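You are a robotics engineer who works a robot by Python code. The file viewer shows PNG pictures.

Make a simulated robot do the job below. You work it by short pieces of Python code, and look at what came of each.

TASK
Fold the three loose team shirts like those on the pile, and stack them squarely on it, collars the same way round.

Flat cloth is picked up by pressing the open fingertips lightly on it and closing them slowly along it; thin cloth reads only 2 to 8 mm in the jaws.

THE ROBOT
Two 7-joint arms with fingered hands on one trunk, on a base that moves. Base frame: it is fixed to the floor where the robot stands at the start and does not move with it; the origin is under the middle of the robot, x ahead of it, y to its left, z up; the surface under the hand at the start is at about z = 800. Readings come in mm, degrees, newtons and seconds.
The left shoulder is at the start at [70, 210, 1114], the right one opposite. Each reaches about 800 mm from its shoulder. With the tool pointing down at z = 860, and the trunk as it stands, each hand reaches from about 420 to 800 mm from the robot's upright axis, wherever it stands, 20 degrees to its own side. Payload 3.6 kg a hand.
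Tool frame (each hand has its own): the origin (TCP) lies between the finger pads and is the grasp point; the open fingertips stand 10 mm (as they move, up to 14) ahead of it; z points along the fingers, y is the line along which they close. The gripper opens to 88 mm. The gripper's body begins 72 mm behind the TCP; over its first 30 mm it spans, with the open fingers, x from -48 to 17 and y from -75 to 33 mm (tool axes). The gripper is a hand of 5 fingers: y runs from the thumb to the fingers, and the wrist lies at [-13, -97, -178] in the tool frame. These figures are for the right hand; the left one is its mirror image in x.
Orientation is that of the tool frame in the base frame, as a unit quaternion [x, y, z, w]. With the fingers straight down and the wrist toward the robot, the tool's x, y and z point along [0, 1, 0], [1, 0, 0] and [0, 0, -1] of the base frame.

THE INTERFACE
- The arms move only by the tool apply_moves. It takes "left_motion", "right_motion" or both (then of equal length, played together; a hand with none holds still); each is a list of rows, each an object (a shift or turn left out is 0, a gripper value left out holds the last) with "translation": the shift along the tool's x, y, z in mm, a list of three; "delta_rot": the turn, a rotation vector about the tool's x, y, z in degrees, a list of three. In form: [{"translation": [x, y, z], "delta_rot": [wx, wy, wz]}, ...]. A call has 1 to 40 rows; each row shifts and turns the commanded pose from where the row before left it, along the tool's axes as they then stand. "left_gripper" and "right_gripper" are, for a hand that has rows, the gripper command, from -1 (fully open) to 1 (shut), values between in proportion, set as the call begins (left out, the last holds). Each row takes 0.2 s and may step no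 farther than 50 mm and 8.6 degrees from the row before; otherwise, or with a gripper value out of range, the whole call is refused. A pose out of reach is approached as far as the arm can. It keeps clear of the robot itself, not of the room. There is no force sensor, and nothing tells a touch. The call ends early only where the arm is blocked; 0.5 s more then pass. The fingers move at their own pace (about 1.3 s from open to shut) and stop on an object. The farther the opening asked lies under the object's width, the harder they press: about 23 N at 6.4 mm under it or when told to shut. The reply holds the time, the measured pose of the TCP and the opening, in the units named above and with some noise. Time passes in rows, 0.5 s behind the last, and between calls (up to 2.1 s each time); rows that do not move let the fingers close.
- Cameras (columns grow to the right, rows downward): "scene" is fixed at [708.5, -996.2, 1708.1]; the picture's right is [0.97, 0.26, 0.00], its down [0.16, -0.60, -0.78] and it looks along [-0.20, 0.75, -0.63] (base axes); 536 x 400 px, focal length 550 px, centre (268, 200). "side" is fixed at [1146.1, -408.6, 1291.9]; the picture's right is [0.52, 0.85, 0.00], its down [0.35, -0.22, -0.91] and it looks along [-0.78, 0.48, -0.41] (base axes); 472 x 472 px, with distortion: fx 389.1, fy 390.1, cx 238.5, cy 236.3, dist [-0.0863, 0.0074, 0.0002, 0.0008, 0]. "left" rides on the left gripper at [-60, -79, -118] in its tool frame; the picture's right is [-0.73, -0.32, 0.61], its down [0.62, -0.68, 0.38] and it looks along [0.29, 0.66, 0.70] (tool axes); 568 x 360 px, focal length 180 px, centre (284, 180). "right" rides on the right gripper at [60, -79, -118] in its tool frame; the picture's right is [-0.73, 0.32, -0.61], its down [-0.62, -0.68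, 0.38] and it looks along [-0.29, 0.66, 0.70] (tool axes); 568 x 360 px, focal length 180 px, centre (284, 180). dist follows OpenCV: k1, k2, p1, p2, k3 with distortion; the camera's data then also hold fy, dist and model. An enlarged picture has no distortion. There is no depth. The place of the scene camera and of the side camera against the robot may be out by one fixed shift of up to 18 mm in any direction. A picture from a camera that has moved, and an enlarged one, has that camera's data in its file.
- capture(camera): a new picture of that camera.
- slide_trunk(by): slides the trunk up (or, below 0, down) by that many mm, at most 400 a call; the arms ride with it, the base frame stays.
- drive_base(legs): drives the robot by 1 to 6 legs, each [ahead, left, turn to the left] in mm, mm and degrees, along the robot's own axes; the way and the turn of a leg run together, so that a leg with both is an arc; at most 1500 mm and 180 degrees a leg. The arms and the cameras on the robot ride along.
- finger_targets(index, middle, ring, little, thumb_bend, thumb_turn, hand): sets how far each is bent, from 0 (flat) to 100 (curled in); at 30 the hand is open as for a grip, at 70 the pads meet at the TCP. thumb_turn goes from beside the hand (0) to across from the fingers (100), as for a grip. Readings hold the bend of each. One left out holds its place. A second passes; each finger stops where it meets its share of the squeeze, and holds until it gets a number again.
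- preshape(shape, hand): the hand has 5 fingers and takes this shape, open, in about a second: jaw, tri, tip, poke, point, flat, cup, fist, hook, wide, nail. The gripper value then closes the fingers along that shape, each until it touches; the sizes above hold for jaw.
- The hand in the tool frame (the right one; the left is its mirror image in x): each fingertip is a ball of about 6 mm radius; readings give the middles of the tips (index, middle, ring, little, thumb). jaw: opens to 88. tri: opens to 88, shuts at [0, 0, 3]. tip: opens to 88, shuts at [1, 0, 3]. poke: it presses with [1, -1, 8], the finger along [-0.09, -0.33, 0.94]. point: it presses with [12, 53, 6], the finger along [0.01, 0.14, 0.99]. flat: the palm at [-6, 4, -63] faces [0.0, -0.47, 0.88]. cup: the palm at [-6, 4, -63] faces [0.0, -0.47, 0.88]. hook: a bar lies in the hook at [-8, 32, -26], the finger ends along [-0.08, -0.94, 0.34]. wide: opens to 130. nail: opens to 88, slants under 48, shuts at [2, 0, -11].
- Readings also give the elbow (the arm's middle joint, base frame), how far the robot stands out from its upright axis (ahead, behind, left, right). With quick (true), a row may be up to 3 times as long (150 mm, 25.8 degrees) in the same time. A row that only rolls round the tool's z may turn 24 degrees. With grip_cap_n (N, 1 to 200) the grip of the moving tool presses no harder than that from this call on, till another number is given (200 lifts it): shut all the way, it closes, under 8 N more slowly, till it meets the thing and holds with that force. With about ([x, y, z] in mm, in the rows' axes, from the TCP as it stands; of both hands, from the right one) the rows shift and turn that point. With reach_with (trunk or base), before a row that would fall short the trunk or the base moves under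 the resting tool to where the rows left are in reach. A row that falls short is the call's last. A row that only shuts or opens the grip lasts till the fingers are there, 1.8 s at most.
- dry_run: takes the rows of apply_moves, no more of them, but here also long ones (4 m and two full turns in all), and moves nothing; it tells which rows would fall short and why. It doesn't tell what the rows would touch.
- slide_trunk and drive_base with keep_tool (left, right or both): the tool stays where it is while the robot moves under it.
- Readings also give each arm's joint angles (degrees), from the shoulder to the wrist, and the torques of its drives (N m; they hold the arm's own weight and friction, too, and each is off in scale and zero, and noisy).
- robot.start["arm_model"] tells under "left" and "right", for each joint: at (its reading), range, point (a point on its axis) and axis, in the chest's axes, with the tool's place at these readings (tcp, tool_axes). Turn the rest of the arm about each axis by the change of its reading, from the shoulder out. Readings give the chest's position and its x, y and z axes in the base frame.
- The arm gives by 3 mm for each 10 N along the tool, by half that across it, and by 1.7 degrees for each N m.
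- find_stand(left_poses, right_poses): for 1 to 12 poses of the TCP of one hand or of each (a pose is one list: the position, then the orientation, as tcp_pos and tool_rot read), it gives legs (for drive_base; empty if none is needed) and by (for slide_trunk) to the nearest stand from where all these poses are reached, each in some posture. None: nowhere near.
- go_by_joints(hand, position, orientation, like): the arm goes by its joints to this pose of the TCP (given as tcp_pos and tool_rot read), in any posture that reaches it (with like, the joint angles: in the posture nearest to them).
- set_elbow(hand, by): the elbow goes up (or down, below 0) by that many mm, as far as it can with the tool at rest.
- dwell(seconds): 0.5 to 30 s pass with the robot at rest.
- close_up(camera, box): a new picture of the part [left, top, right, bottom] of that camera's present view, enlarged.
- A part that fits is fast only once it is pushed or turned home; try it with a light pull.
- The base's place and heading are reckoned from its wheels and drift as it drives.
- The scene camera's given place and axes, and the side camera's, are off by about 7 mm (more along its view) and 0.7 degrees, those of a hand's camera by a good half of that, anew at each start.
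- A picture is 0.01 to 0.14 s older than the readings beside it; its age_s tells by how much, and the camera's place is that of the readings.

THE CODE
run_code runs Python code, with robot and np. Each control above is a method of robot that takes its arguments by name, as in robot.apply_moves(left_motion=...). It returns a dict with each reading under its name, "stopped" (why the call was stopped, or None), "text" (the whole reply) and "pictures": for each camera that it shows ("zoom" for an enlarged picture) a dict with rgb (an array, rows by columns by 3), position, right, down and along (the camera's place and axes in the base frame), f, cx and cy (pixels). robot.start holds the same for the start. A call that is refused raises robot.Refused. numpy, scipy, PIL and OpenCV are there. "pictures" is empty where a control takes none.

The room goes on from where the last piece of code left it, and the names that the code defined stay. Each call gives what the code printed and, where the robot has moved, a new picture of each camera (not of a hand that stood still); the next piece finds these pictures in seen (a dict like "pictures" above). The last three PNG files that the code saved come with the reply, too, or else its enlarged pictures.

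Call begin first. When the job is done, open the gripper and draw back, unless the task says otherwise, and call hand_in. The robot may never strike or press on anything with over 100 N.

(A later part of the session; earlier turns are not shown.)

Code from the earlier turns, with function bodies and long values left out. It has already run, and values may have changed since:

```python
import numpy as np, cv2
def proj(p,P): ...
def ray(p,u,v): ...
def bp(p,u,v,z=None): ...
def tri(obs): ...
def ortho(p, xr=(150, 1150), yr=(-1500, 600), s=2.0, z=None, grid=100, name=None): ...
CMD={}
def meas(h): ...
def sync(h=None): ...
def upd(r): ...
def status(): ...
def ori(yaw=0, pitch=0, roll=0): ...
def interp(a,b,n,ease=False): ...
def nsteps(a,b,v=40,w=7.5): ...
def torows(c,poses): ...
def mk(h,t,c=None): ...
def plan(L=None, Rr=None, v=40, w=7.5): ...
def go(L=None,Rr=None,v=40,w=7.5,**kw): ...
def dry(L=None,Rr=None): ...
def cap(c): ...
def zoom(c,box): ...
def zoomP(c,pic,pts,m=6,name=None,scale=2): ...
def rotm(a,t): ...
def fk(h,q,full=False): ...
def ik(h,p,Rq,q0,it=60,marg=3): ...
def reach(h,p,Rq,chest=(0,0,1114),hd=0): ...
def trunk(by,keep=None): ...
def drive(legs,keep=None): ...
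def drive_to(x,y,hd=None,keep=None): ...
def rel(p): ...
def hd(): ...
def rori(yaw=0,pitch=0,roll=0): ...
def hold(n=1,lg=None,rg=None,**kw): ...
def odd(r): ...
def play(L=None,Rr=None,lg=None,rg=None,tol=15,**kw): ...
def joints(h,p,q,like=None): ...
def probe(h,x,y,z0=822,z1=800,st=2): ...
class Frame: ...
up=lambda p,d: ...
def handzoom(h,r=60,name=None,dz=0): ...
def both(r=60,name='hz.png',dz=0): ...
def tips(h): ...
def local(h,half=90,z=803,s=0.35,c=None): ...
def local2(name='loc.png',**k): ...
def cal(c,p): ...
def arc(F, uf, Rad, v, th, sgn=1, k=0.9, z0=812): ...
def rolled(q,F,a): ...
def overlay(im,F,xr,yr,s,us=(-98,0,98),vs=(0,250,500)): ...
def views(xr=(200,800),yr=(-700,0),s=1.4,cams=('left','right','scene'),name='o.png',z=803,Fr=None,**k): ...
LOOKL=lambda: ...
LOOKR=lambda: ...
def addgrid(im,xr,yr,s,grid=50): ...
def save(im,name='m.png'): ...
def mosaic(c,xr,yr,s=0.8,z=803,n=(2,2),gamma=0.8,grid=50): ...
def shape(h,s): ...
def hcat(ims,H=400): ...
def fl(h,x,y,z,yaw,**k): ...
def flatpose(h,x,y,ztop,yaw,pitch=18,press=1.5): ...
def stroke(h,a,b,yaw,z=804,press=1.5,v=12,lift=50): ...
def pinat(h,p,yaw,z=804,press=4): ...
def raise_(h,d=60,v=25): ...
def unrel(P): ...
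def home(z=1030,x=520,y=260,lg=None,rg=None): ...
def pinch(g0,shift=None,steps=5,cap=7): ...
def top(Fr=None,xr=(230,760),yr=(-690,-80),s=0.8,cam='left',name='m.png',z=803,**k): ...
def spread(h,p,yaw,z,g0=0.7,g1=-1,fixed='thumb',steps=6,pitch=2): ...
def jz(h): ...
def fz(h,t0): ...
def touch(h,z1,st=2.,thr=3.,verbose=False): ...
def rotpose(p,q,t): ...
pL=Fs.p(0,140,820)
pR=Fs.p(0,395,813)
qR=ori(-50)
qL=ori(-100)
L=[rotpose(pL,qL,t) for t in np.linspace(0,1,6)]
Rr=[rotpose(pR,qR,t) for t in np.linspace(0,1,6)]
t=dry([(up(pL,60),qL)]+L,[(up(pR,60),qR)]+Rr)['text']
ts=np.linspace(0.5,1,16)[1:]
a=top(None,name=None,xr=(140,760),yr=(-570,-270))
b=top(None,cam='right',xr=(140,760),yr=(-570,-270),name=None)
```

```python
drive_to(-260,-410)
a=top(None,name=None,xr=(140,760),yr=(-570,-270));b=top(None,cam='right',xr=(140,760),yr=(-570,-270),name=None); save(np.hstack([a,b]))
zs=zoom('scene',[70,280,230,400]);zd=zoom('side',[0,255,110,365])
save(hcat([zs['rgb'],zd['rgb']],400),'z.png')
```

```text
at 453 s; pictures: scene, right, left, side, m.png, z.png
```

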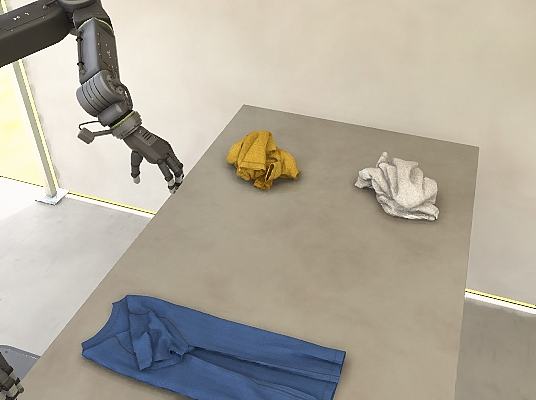

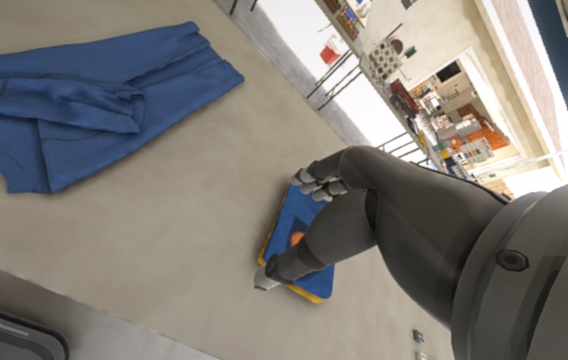

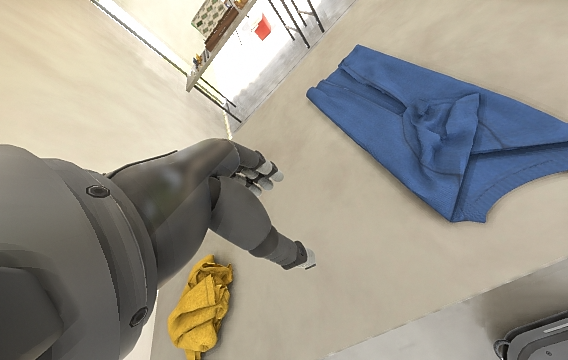

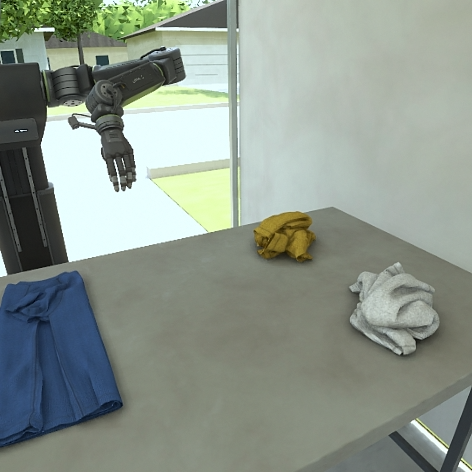

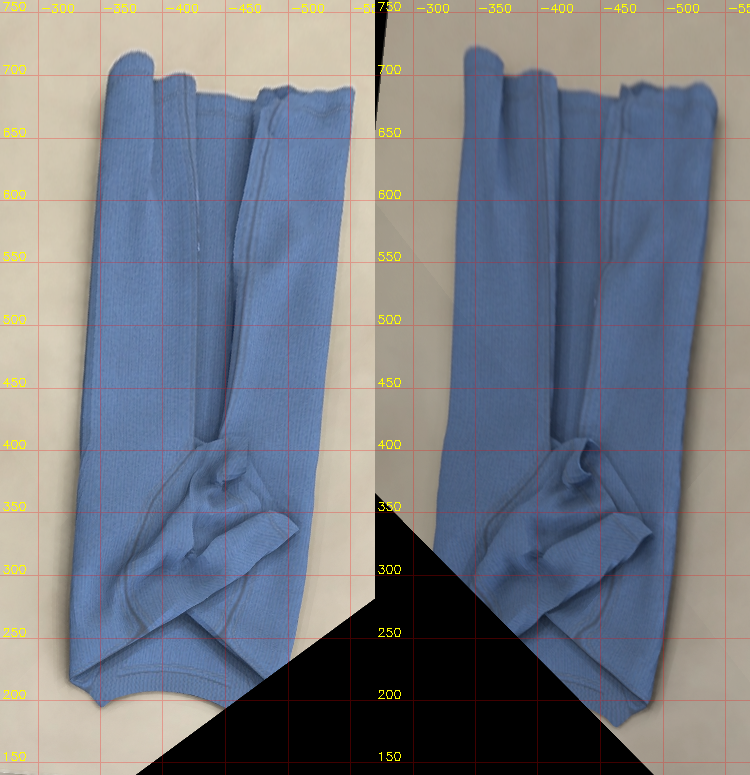

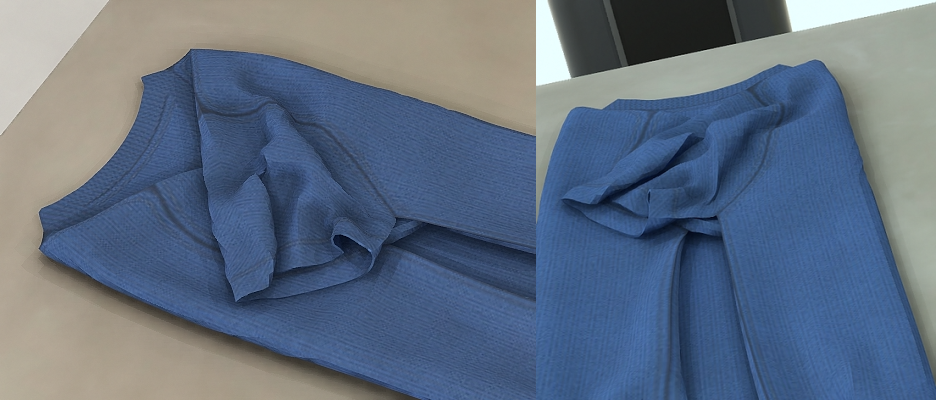

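```python
A=np.array([246,-366,830.]);B=np.array([234,-459,830.])
qa,qb=ori(-45),ori(36)
t=dry([(up(A,40),qa),up(A,-16),up(A,-16)+[2,24,0]],[(up(B,40),qb),up(B,-16),up(B,-16)+[-2,-24,0]])['text'];print(t[:300])
if t.startswith('every'):
    go([(up(A,60)+[0,30,0],qa),A],[(up(B,60)+[0,-30,0],qb),B],lg=0.85,rg=0.85,grip_cap_n=200)
    touch('left',810,thr=2);touch('right',810,thr=2)
    go([CMD['left'][0]+[2,26,0]],[CMD['right'][0]+[-2,-26,0]],v=4)
    go([up(CMD['left'][0],50)],[up(CMD['right'][0],50)],v=15)
    home(x=480,y=200)
    a=top(None,name=None,xr=(140,500),yr=(-570,-270),s=0.6);b=top(None,cam='right',xr=(140,500),yr=(-570,-270),name=None,s=0.6); save(np.hstack([a,b]))
```

```text
left hand would fall short: row 2 (row 2: the arm would meet the other arm; short by 4.0 mm and 3.0 degrees; another posture of the arm reaches the last pose; with reach_with the robot looks for a place from which the rows are in reach)
left fingertips at the last pose, as now bent (base frame): [[2
at 453 s; pictures: scene, side
```

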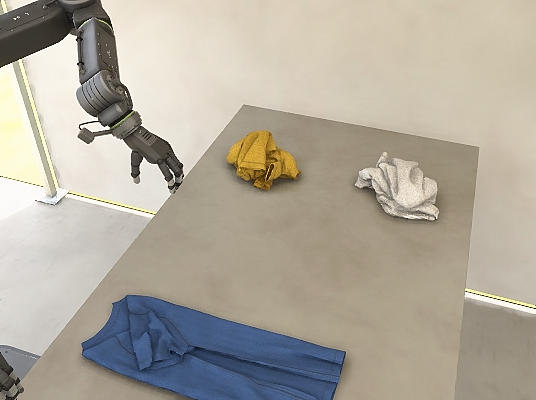

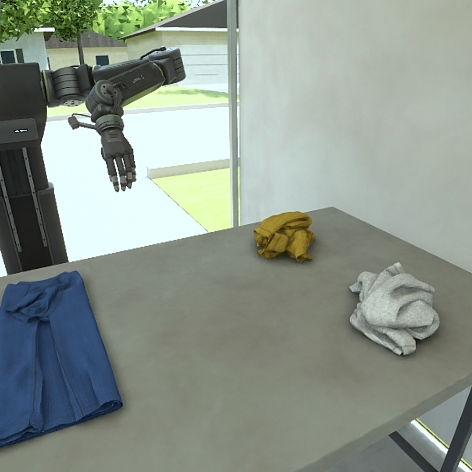

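```python
hold(2,lg=0.85,rg=0.85,grip_cap_n=200); upd(robot.dwell(seconds=0.6))
A=np.array([246,-364,830.]);B=np.array([234,-461,830.])
t=dry([(up(A,40),qa),up(A,-16),up(A,-16)+[2,24,0]],[(up(B,40),qb),up(B,-16),up(B,-16)+[-2,-24,0]])['text'];print(t[:300])
if t.startswith('every'):
    go([(up(A,60)+[0,30,0],qa),A],[(up(B,60)+[0,-30,0],qb),B])
    touch('left',810,thr=2);touch('right',810,thr=2)
    go([CMD['left'][0]+[2,26,0]],[CMD['right'][0]+[-2,-26,0]],v=4)
    go([up(CMD['left'][0],50)],[up(CMD['right'][0],50)],v=15)
    home(x=480,y=200)
    a=top(None,name=None,xr=(140,500),yr=(-570,-270),s=0.6);b=top(None,cam='right',xr=(140,500),yr=(-570,-270),name=None,s=0.6); save(np.hstack([a,b]))
```

```text
every row is in reach
left fingertips at the last pose, as now bent (base frame): [[254.0, -346.0, 812.0], [255.0, -332.0, 812.0], [257.0, -318.0, 815.0], [259.0, -305.0, 825.0], [235.0, -339.0, 812.0]]
right fingertips at the last pose, as now bent (base frame): [[239.0, -481.0, 812.0], [238.0, -49
left touch [(826, 0.1), (824, 0.2), (822, 0.8), (820, 0.7), (818, 0.5), (816, -0.0), (814, 0.1), (812, 0.2), (810, 4.1)]
right touch [(826, 0.4), (824, -0.3), (822, 0.5), (820, 0.0), (818, 0.5), (816, 0.2), (814, 0.1), (812, 0.5), (810, 3.3)]
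at 478 s; pictures: scene, right, left, side, m.png
```

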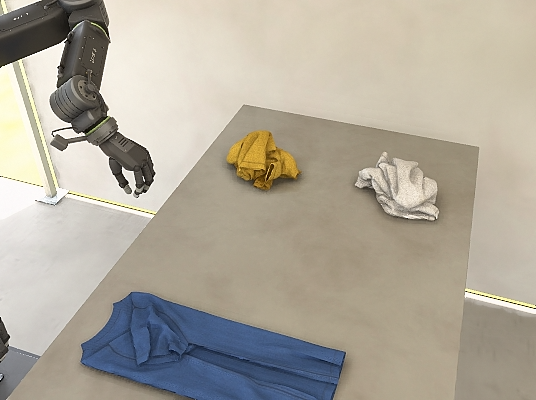

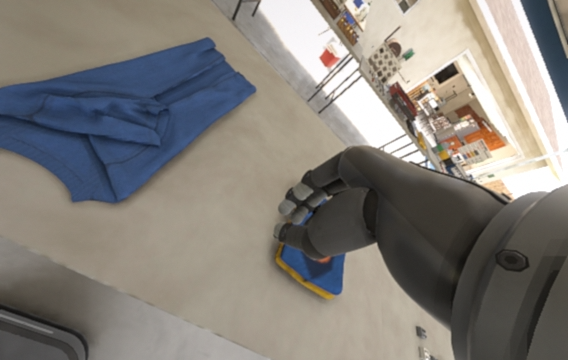

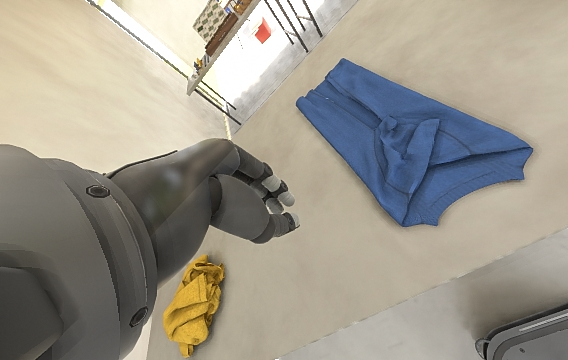

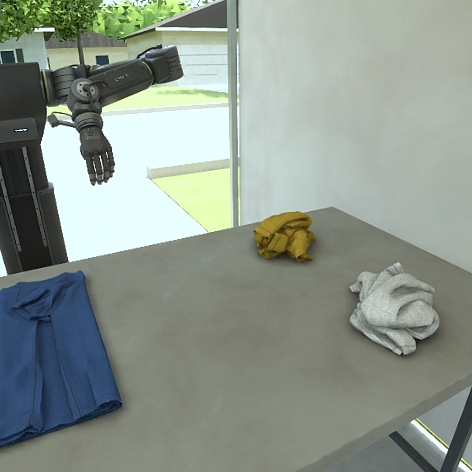

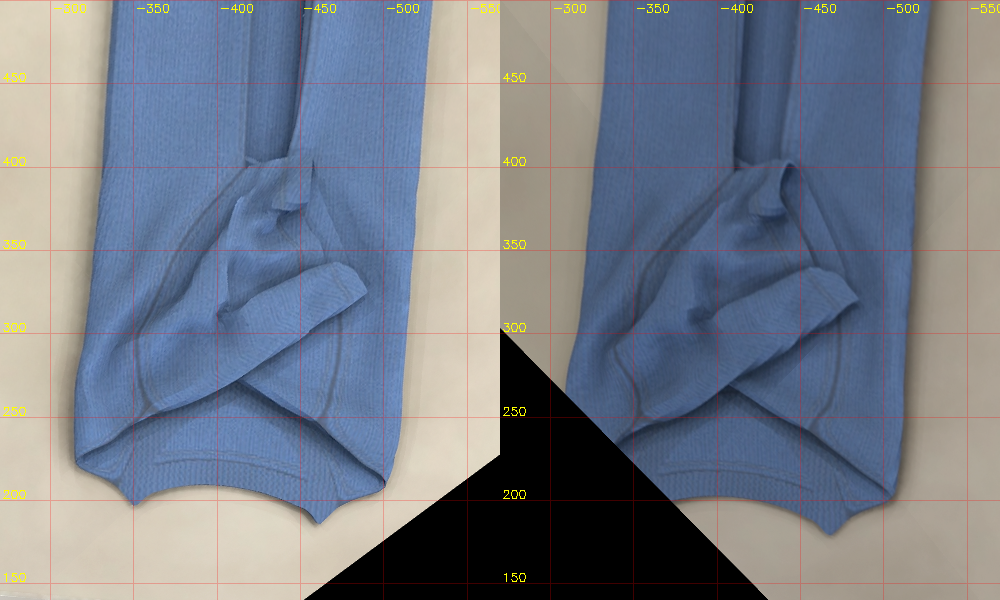

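```python
home(x=500,y=240); drive_to(-180,-800)
shape('left','flat')
go([([400,-720,1000],ori(-15,0))],[(rel([420,-420,1050]),rori(-20))])
pp1=cap('left'); zp1=zoomP('left',pp1,[[225,-765,800],[490,-765,830],[490,-980,830],[225,-980,830]])
im=mosaic('left',(190,520),(-1010,-730),s=0.5,z=830,n=(1,1),grid=50)
T=([400,-690,815],ori(-70,25))
print(dry([T])['text'][:150])
go([up(T[0],80),T])
pp2=cap('left'); zp2=zoomP('left',pp2,[[225,-770,800],[490,-770,800],[490,-770,835],[225,-770,835]])
zp3=zoomP('left',pp2,[[380,-770,800],[490,-770,800],[490,-770,835],[380,-770,835]])
save(im,'m.png'); save(np.vstack([cv2.resize(zp2['rgb'],None,fx=1.6,fy=1.6),cv2.resize(zp3['rgb'],None,fx=1.6,fy=1.6)]),'z.png')
```

```text
every row is in reach
left fingertips at the last pose, as now bent (base frame): [[412.0, -755.0, 868.0], [434.0, -759.0, 867.0], [448.0, -745.0, 868
at 488 s; pictures: scene, right, left, side, m.png, z.png
```

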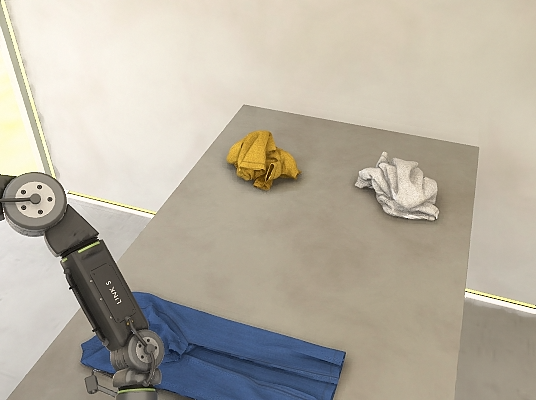

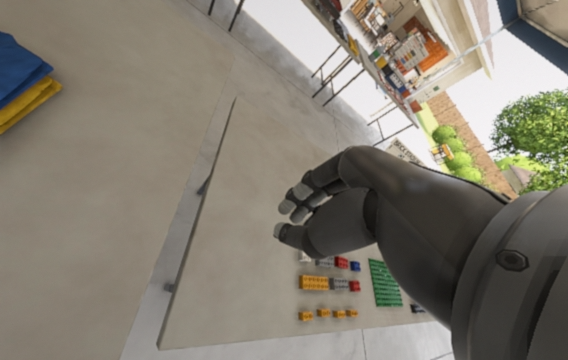

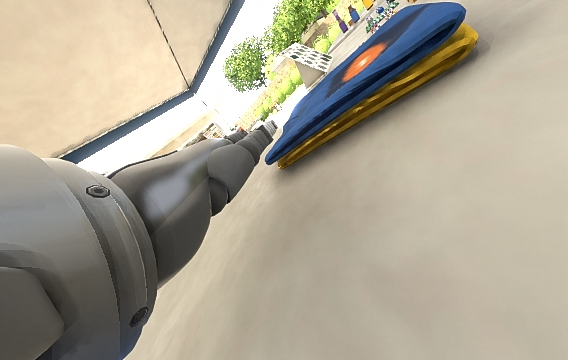

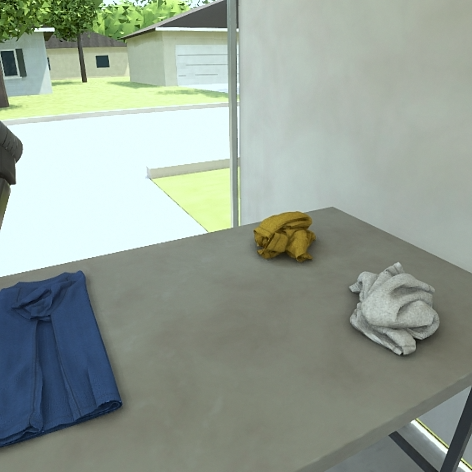

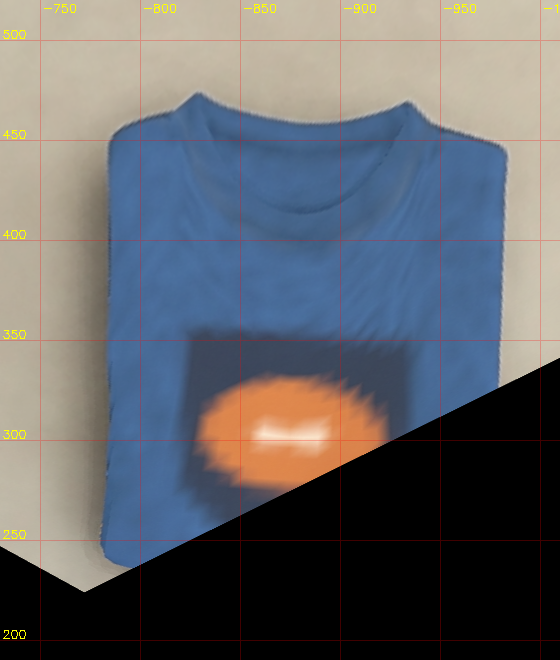

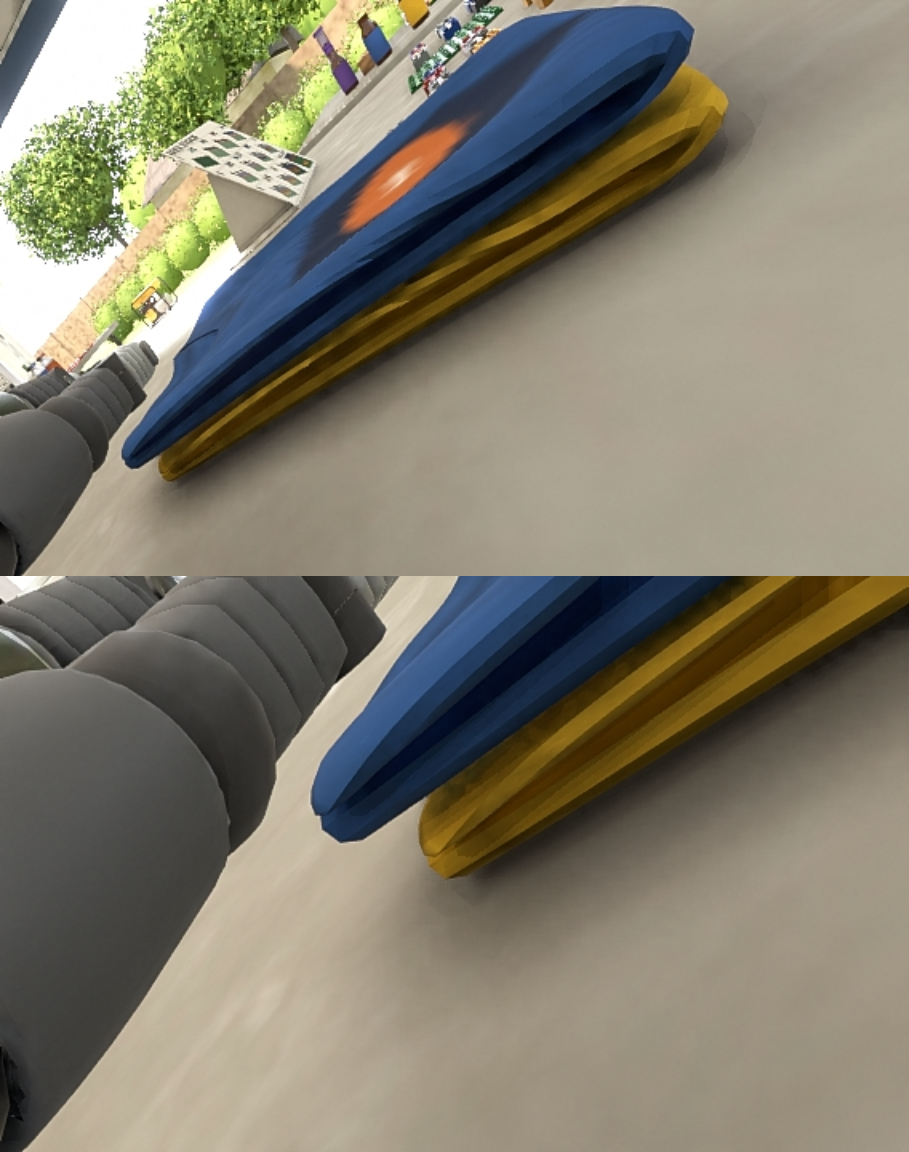

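```python
go([up(CMD['left'][0],120)]); home(x=520,y=240); shape('left','jaw')
drive_to(-50,-428); trunk(-80)
qa,qb=ori(-4.6-15,-3),ori(-4.6+15,-3)
GL=np.array([684,-368,809.]);GR=np.array([670,-524,809.])
hold(2,lg=0.2,rg=0.2)
t=dry([(up(GL,60),qa),GL],[(up(GR,60),qb),GR])['text'];print(t[:300])
go([(up(GL,80),qa),up(GL,35)],[(up(GR,80),qb),up(GR,35)]); status(); local2(z=806)
```

```text
every row is in reach
left fingertips at the last pose, as now bent (base frame): [[707.0, -375.0, 806.0], [708.0, -361.0, 806.0], [710.0, -347.0, 808.0], [713.0, -335.0, 819.0], [661.0, -366.0, 807.0]]
right fingertips at the last pose, as now bent (base frame): [[695.0, -521.0, 804.0], [692.0, -53
left [ 684.5 -367.   842.7] err [ 0.5  1.  -1.3] rot err 0.4 gap 35.9 J [83.9, 9.4, -106.6, 34.8, 92.3, -41.5, 14.7]
right [ 672.8 -522.1  842.2] err [ 2.8  1.9 -1.8] rot err 0.3 gap 36.1 J [79.4, -5.5, -91.6, 13.7, 84.6, -45.7, 6.0]
t 502.8 base [-50.2, -413.2, -4.7] chest [-47.9, -413.5, 1138.5]
at 503 s; pictures: scene, right, left, side, loc.png
```

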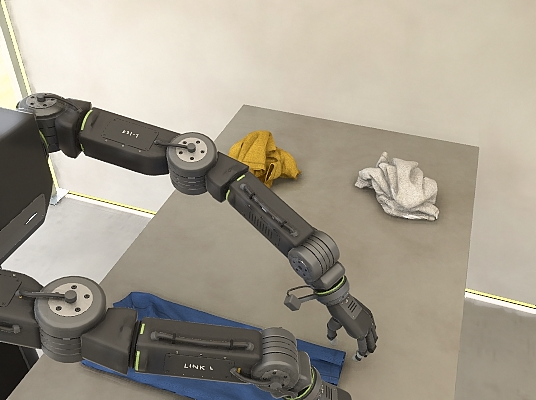

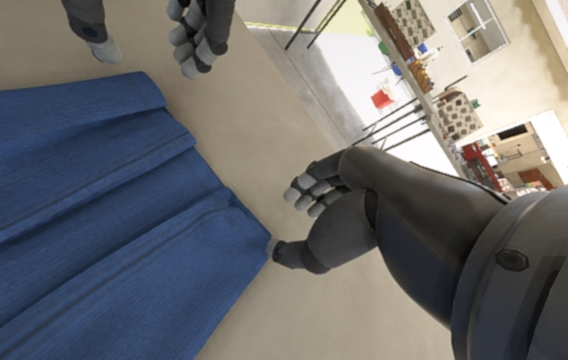

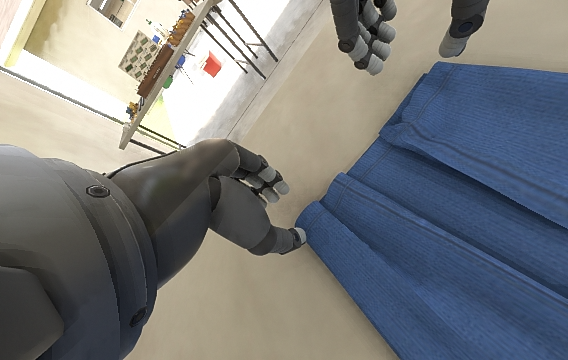

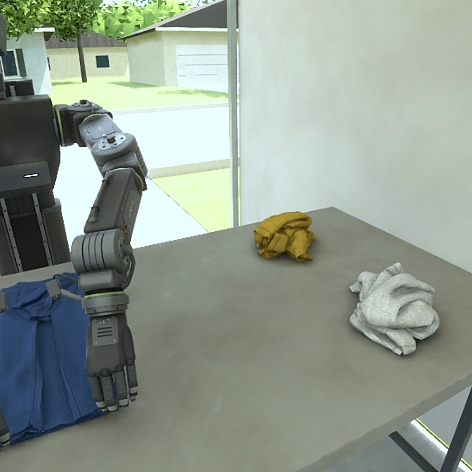

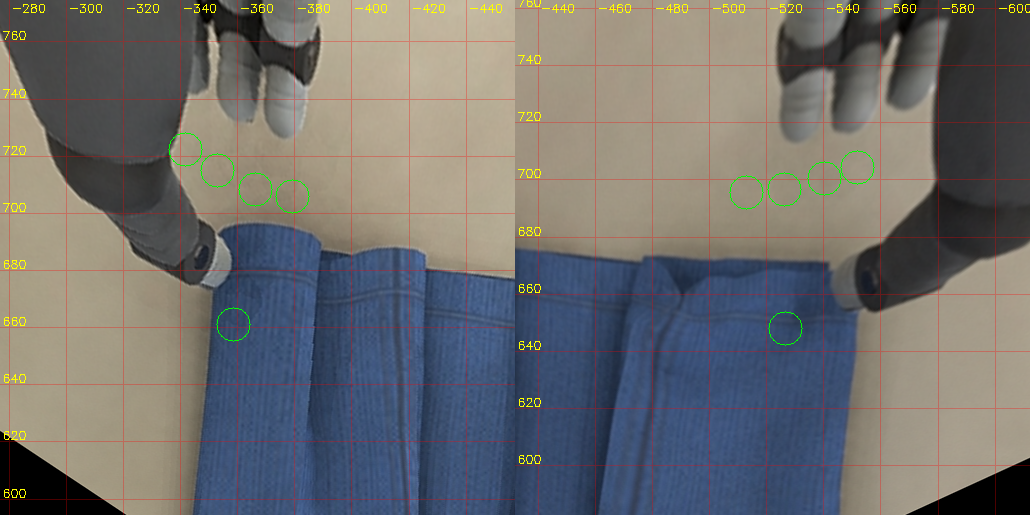

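```python
GL=np.array([673,-378,809.]);GR=np.array([656,-520,809.])
t=dry([up(GL,25),GL],[up(GR,25),GR])['text'];print(t[:100])
go([up(GL,25),GL],[up(GR,25),GR],v=8); print(tips('left').round(1),tips('right').round(1))
da=-qa.apply([0,1,0]);db=-qb.apply([0,1,0]);da[2]=0;db[2]=0
pinch({'left':0.2,'right':0.2},{'left':da*18,'right':db*18},cap=10); status()
go([CMD['left'][0]+[-8,0,45]],[CMD['right'][0]+[-8,0,45]],v=8); status()
a2,b2=both(100,'h2.png')
zd=zoom('side',[0,330,160,472]); save(zd['rgb'],'z.png')
```

```text
every row is in reach
left fingertips at the last pose, as now bent (base frame): [[694.0, -391.0, 8
[[ 693.2 -390.1  806.8]
 [ 696.9 -377.6  806.8]
 [ 703.5 -364.7  808.7]
 [ 710.8 -353.3  820.2]
 [ 650.2 -370.4  810. ]] [[ 679.7 -511.   806.4]
 [ 682.4 -523.9  806.8]
 [ 686.1 -538.   809.5]
 [ 690.1 -549.6  819. ]
 [ 633.8 -524.5  810. ]]
{'left': 8.3, 'right': 7.6}
left [ 654.  -372.3  812.9] err [-2.1 -0.3  3.9] rot err 0.1 gap 8.3 J [85.5, 13.8, -115.2, 48.7, 86.9, -36.0, 29.5]
right [ 639.7 -521.1  810.2] err [1.4 2.1 1.2] rot err 0.1 gap 7.6 J [79.3, 8.8, -100.2, 44.3, 73.9, -43.2, 30.5]
t 509.6 base [-50.2, -413.2, -4.7] chest [-48.9, -414.6, 1135.1]
left [ 647.5 -371.5  853.8] err [-0.6  0.5 -0.2] rot err 0.3 gap 5.7 J [90.9, 17.1, -115.5, 56.7, 85.4, -39.0, 33.8]
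right [ 630.4 -523.7  851.7] err [ 0.1 -0.5 -2.3] rot err 0.3 gap 7.8 J [83.4, 13.4, -99.6, 54.4, 71.7, -47.7, 35.7]
t 511.9 base [-50.2, -413.2, -4.7] chest [-47.9, -414.7, 1140.9]
at 512 s; pictures: scene, right, left, side, h2.png, z.png
```

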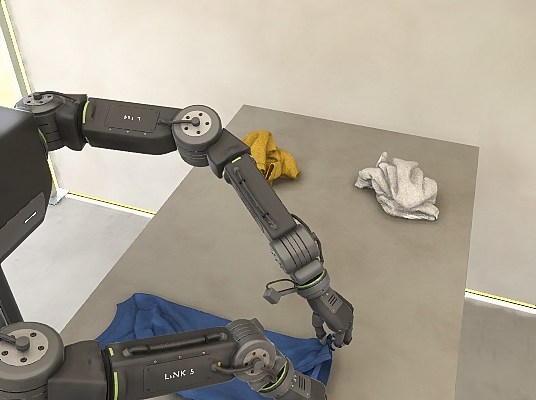

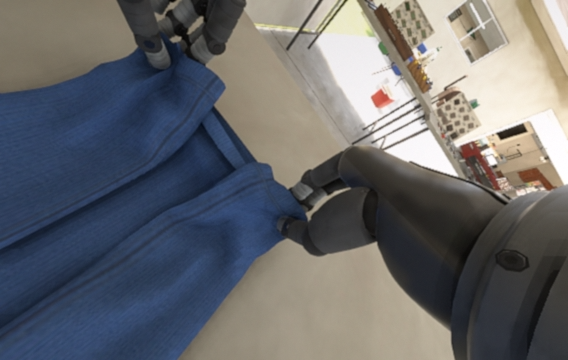

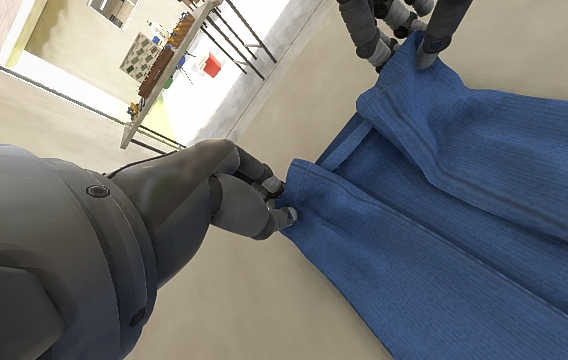

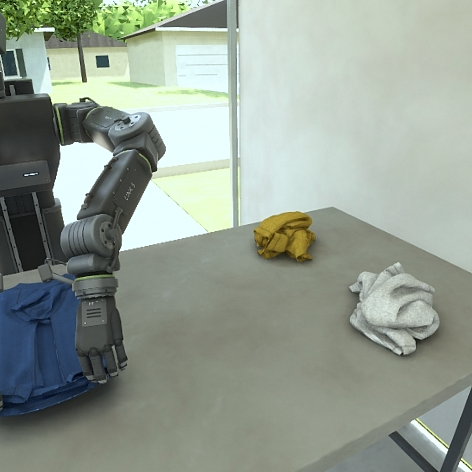

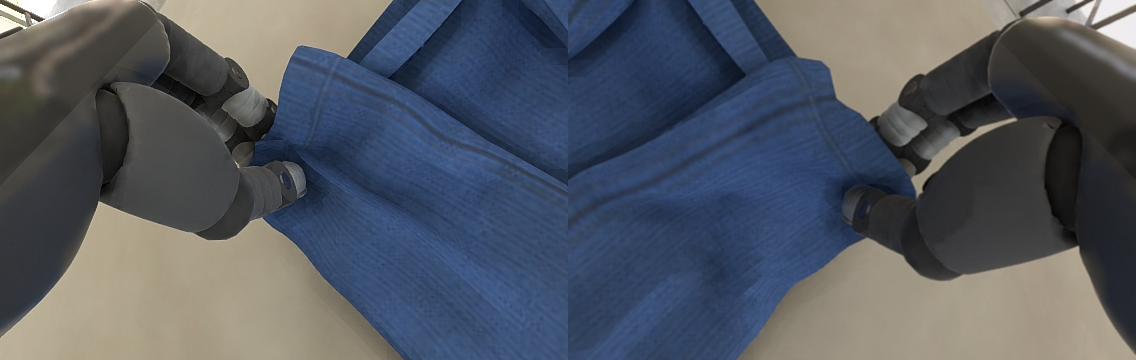

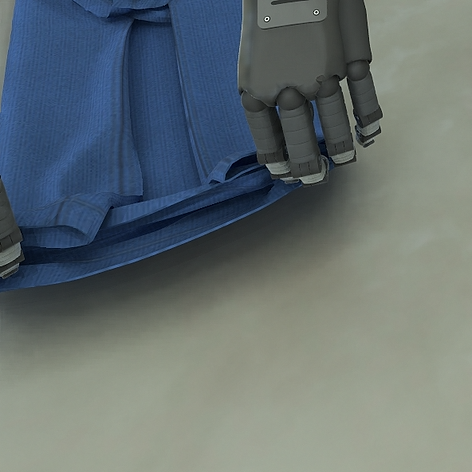

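```python
G=Frame((190,-407),-4.6)   # u along the strip from the collar, v to the right
vl=G.uv(CMD['left'][0])[1]-3; vr=G.uv(CMD['right'][0])[1]+3; print(vl,vr)
def hemway(ths,Rad=204,sf=257,k=0.85,pit=lambda t:-3+t/180*28):
    return ([(arc(G,sf,Rad,vl,t,sgn=-1,k=k,z0=812),ori(G.ang-15,pit(t))) for t in ths],[(arc(G,sf,Rad,vr,t,sgn=-1,k=k,z0=812),ori(G.ang+15,pit(t))) for t in ths])
L,Rr=hemway([25,40,55,70,80])
print(dry(L,Rr)['text'][:200]); go(L,Rr,v=14); status()
drive([[-230,0,0]],keep='both'); status()
```

```text
-74.6534346981735 83.55726408967293
every row is in reach
left fingertips at the last pose, as now bent (base frame): [[494.0, -364.0, 981.0], [500.0, -351.0, 981.0], [499.0, -336.0, 983.0], [503.0, -324.0, 993.0], [483.0, -356.0, 981.0
left [ 485.6 -357.3  983. ] err [-1.9 -1.3  0.2] rot err 0.1 gap 5.8 J [115.2, 42.8, -118.4, 120.7, 51.8, -53.8, 80.5]
right [ 475.7 -514.2  981.2] err [ 0.9 -0.5 -1.6] rot err 0.3 gap 7.3 J [99.8, 38.4, -100.4, 117.1, 49.9, -65.2, 75.7]
t 516.1 base [-50.2, -413.2, -4.7] chest [-48.7, -414.2, 1140.0]
left [ 485.4 -357.5  982.5] err [0. 0. 0.] rot err 0.0 gap 5.8 J [97.7, 14.1, -109.1, 44.9, 91.4, -38.7, 22.1]
right [ 476.  -512.8  979.9] err [0. 0. 0.] rot err 0.0 gap 7.3 J [91.9, 7.6, -94.7, 37.8, 79.0, -44.2, 21.5]
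t 521.6 base [-286.0, -394.3, -4.6] chest [-278.4, -395.0, 1139.2]
at 522 s; pictures: scene, right, left, side
```

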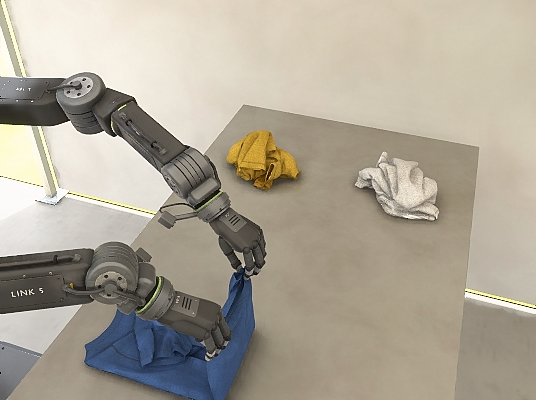

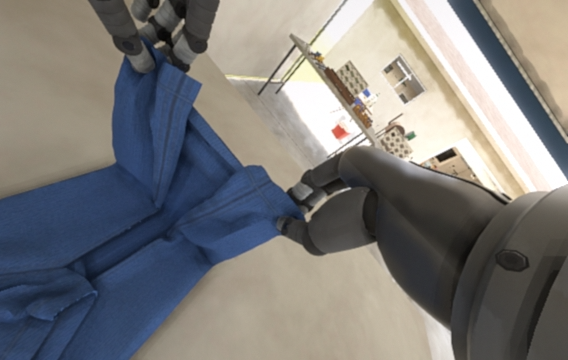

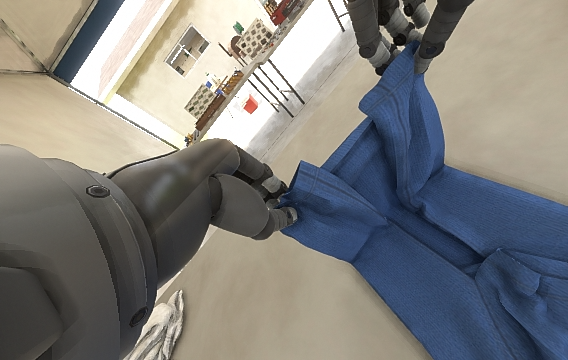

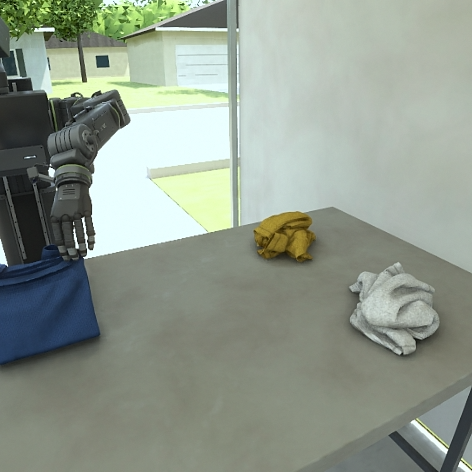

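```python
L,Rr=hemway([95,110,125,140,155,167],k=0.92)
print(dry(L,Rr)['text'][:200]); go(L,Rr,v=12); status()
views(xr=(140,560),yr=(-580,-260),s=0.9,Fr=G,us=(0,22,255),vs=(-98,0,98),z=810)
```

```text
every row is in reach
left fingertips at the last pose, as now bent (base frame): [[261.0, -345.0, 855.0], [266.0, -332.0, 855.0], [265.0, -317.0, 856.0], [267.0, -304.0, 865.0], [250.0, -337.0, 851.0
left [ 255.1 -338.1  855.3] err [ 1.1 -0.8  1.1] rot err 0.2 gap 5.8 J [86.9, 44.2, -118.3, 119.9, 2.4, -57.8, 101.9]
right [ 240.  -496.4  857.1] err [-1.3 -1.4  2.9] rot err 0.1 gap 5.9 J [77.8, 39.2, -106.9, 118.1, 4.9, -63.3, 94.5]
t 528.5 base [-285.9, -394.2, -4.6] chest [-278.9, -395.3, 1139.1]
at 528 s; pictures: scene, right, left, side, o.png
```

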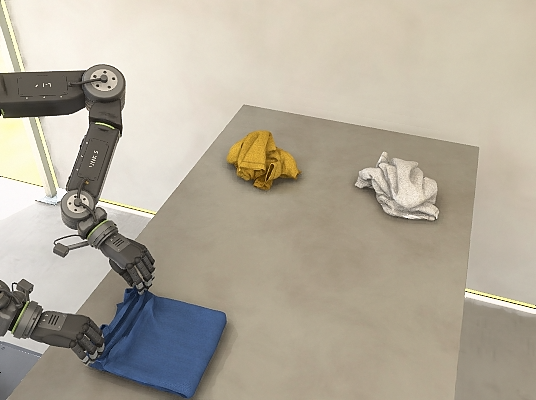

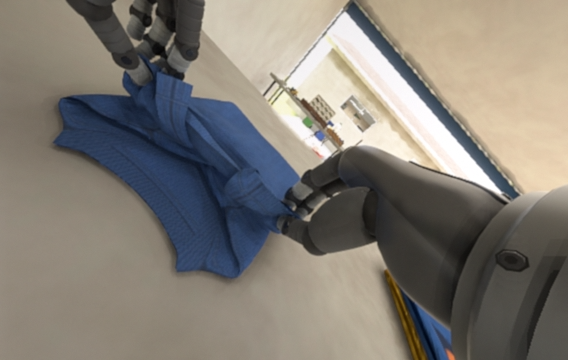

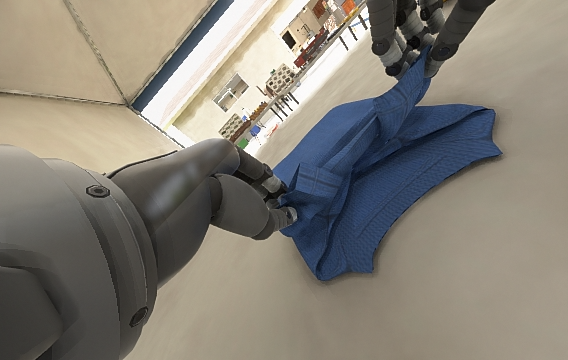

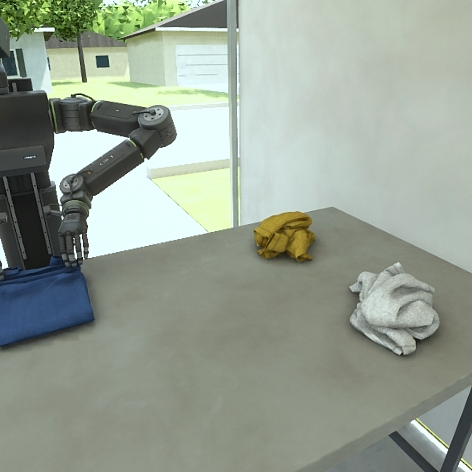

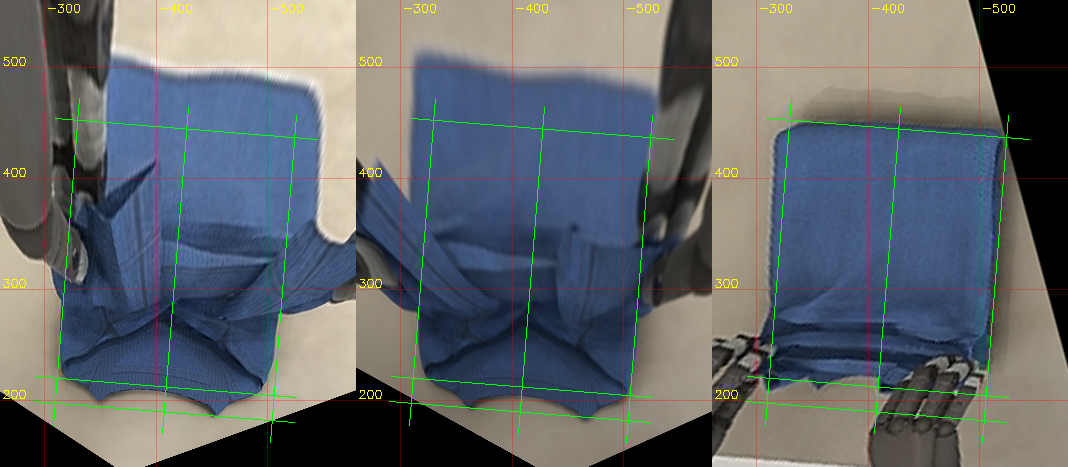

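```python
go([G.p(50,vl-2,832)],[G.p(50,vr+2,832)],v=8)
hold(2,lg=0.3,rg=0.3)
go([(G.p(45,vl-2,831),ori(G.ang-15,8)),G.p(-15,vl-2,828)],[(G.p(45,vr+2,831),ori(G.ang+15,8)),G.p(-15,vr+2,828)],v=8)
go([up(CMD['left'][0],60)],[up(CMD['right'][0],60)],v=20)
trunk(80)
home(x=520,y=210)
def two(xr,yr,s=0.6,z=815,Fr=None,**k):
    a=top(Fr,name=None,xr=xr,yr=yr,s=s,z=z,**k);b=top(Fr,cam='right',xr=xr,yr=yr,name=None,s=s,z=z,**k); save(np.hstack([a,b]))
two((150,500),(-570,-270))
zs=zoom('scene',[70,280,230,400]);zd=zoom('side',[0,255,110,365])
save(hcat([zs['rgb'],zd['rgb']],400),'z.png')
```

```text
at 538 s; pictures: scene, right, left, side, m.png, z.png
```

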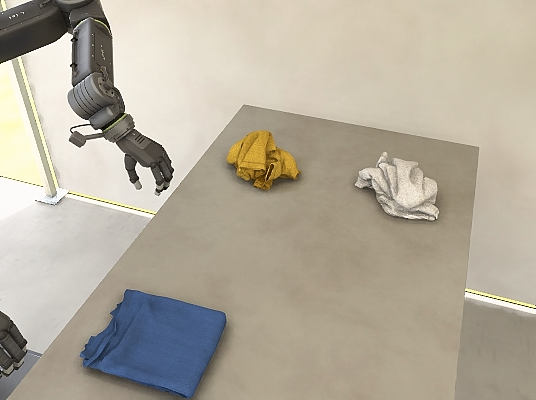

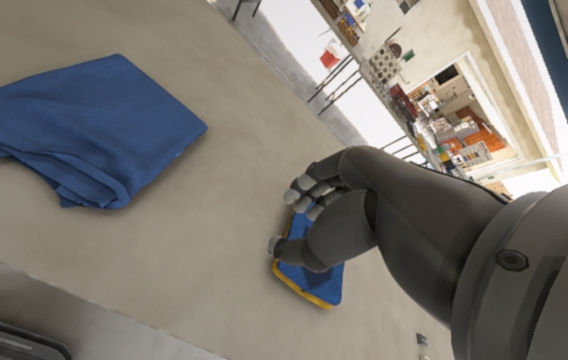

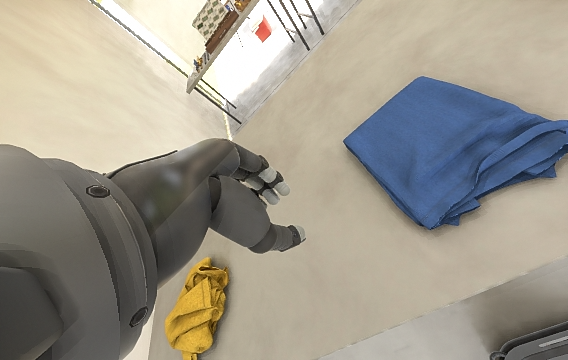

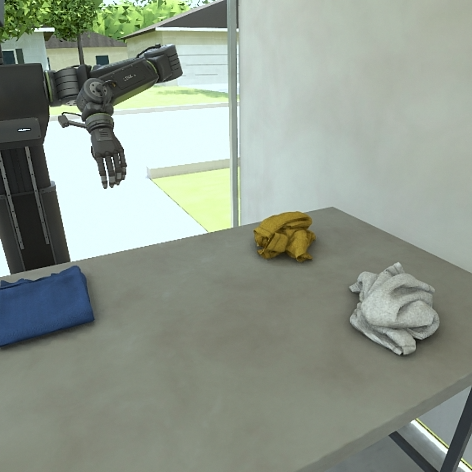

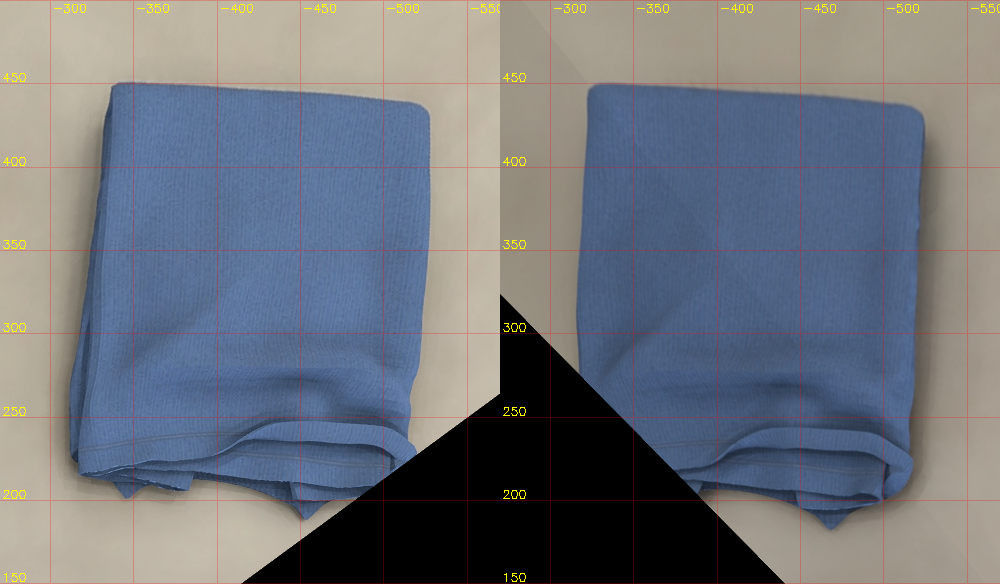

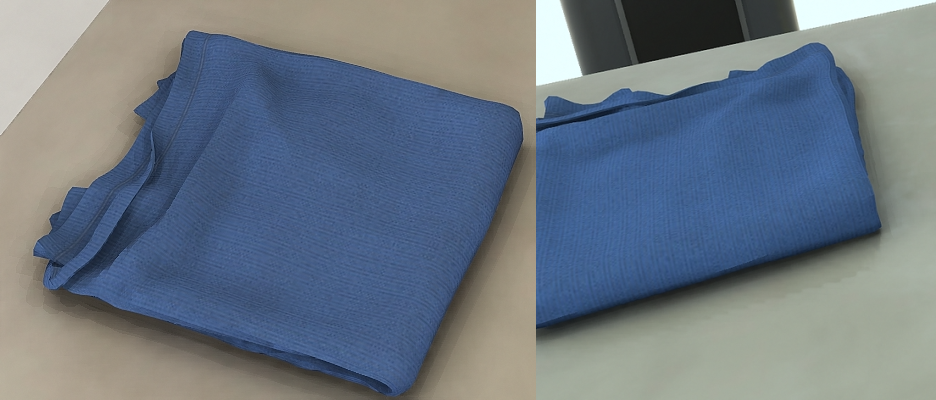

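```python
shape('left','flat');shape('right','flat'); upd(robot.dwell(seconds=1))
go([fl('left',390,-395,870,-35)],[fl('right',290,-475,870,20)])
go([fl('left',390,-395,822,-35)],v=15); touch('left',CMD['left'][0][2]-20,thr=2.5); print(tips('left').round(1))
stroke('right',(285,-468),(175,-460),20,z=815,press=1.5,v=8)
raise_('left',70); raise_('right',20)
home(x=520,y=210)
two((150,500),(-570,-270))
```

```text
left touch [(780, -0.1), (778, -0.3), (776, 0.3), (774, 0.7), (772, 1.3), (770, 1.4), (768, 2.8)]
[[ 372.1 -406.1  817.3]
 [ 389.7 -395.6  815.9]
 [ 394.8 -374.3  816.7]
 [ 388.4 -348.8  821.2]
 [ 328.6 -403.9  825.3]]
stroke err [-1.9  0.8  0.6] [0.1 0.4 0.7]
at 560 s; pictures: scene, right, left, side, m.png
```

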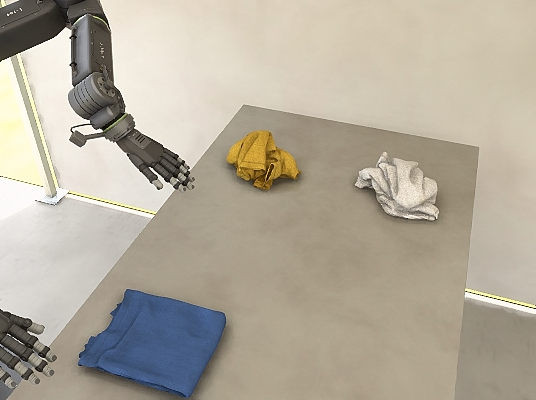

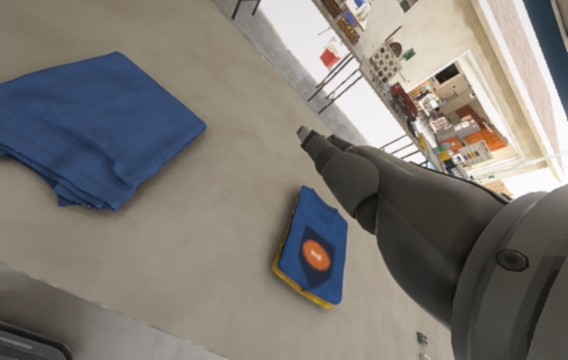

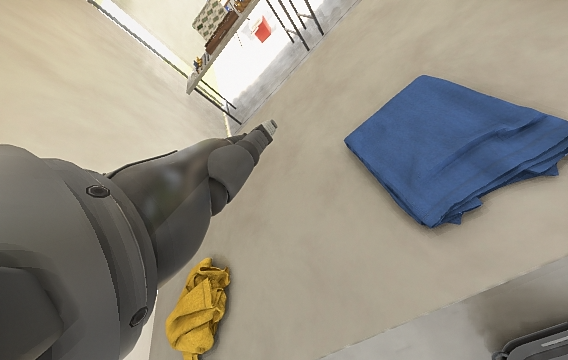

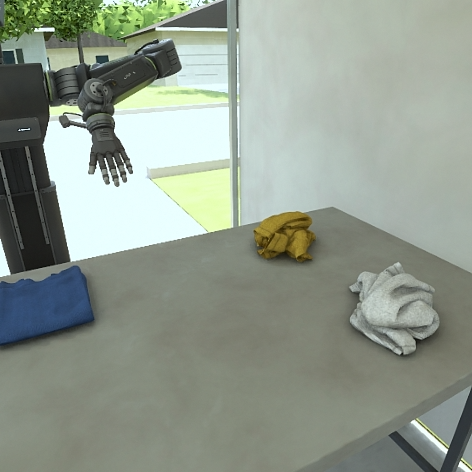

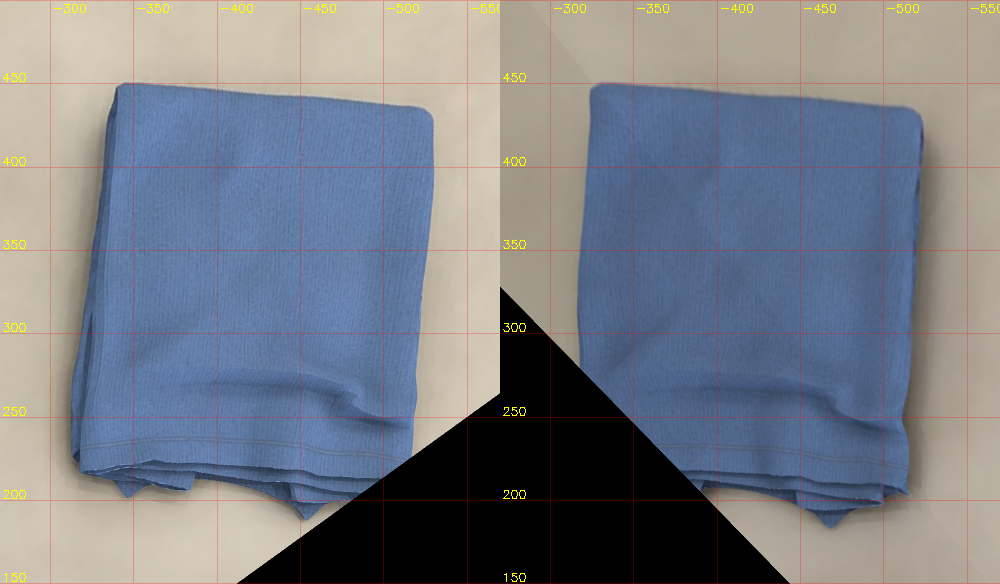

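```python
shape('left','jaw');shape('right','jaw')
drive_to(-150,-390)
hold(2,lg=0.1,rg=0.1)
G=Frame((192,-405),-4.4)
qa,qb=ori(G.ang-15,-5),ori(G.ang+15,-5)
GL=G.p(236,-68,809);GR=G.p(236,68,809)
t=dry([(up(GL,60),qa),GL],[(up(GR,60),qb),GR])['text'];print(t[:100])
go([(up(GL,90),qa),up(GL,40)],[(up(GR,90),qb),up(GR,40)]); status(); local2(z=812)
```

```text
every row is in reach
left fingertips at the last pose, as now bent (base frame): [[457.0, -362.0, 8
left [ 430.9 -353.9  849.9] err [-1.6  1.4  0.9] rot err 0.4 gap 39.1 J [88.9, 24.5, -123.7, 86.7, 52.4, -39.6, 74.2]
right [ 422.8 -491.2  848.6] err [ 0.7 -0.3 -0.4] rot err 0.1 gap 39.7 J [73.9, 25.3, -100.7, 83.6, 47.2, -51.9, 61.1]
t 568.0 base [-151.9, -396.3, -4.7] chest [-146.3, -391.6, 1223.1]
at 568 s; pictures: scene, right, left, side, loc.png
```

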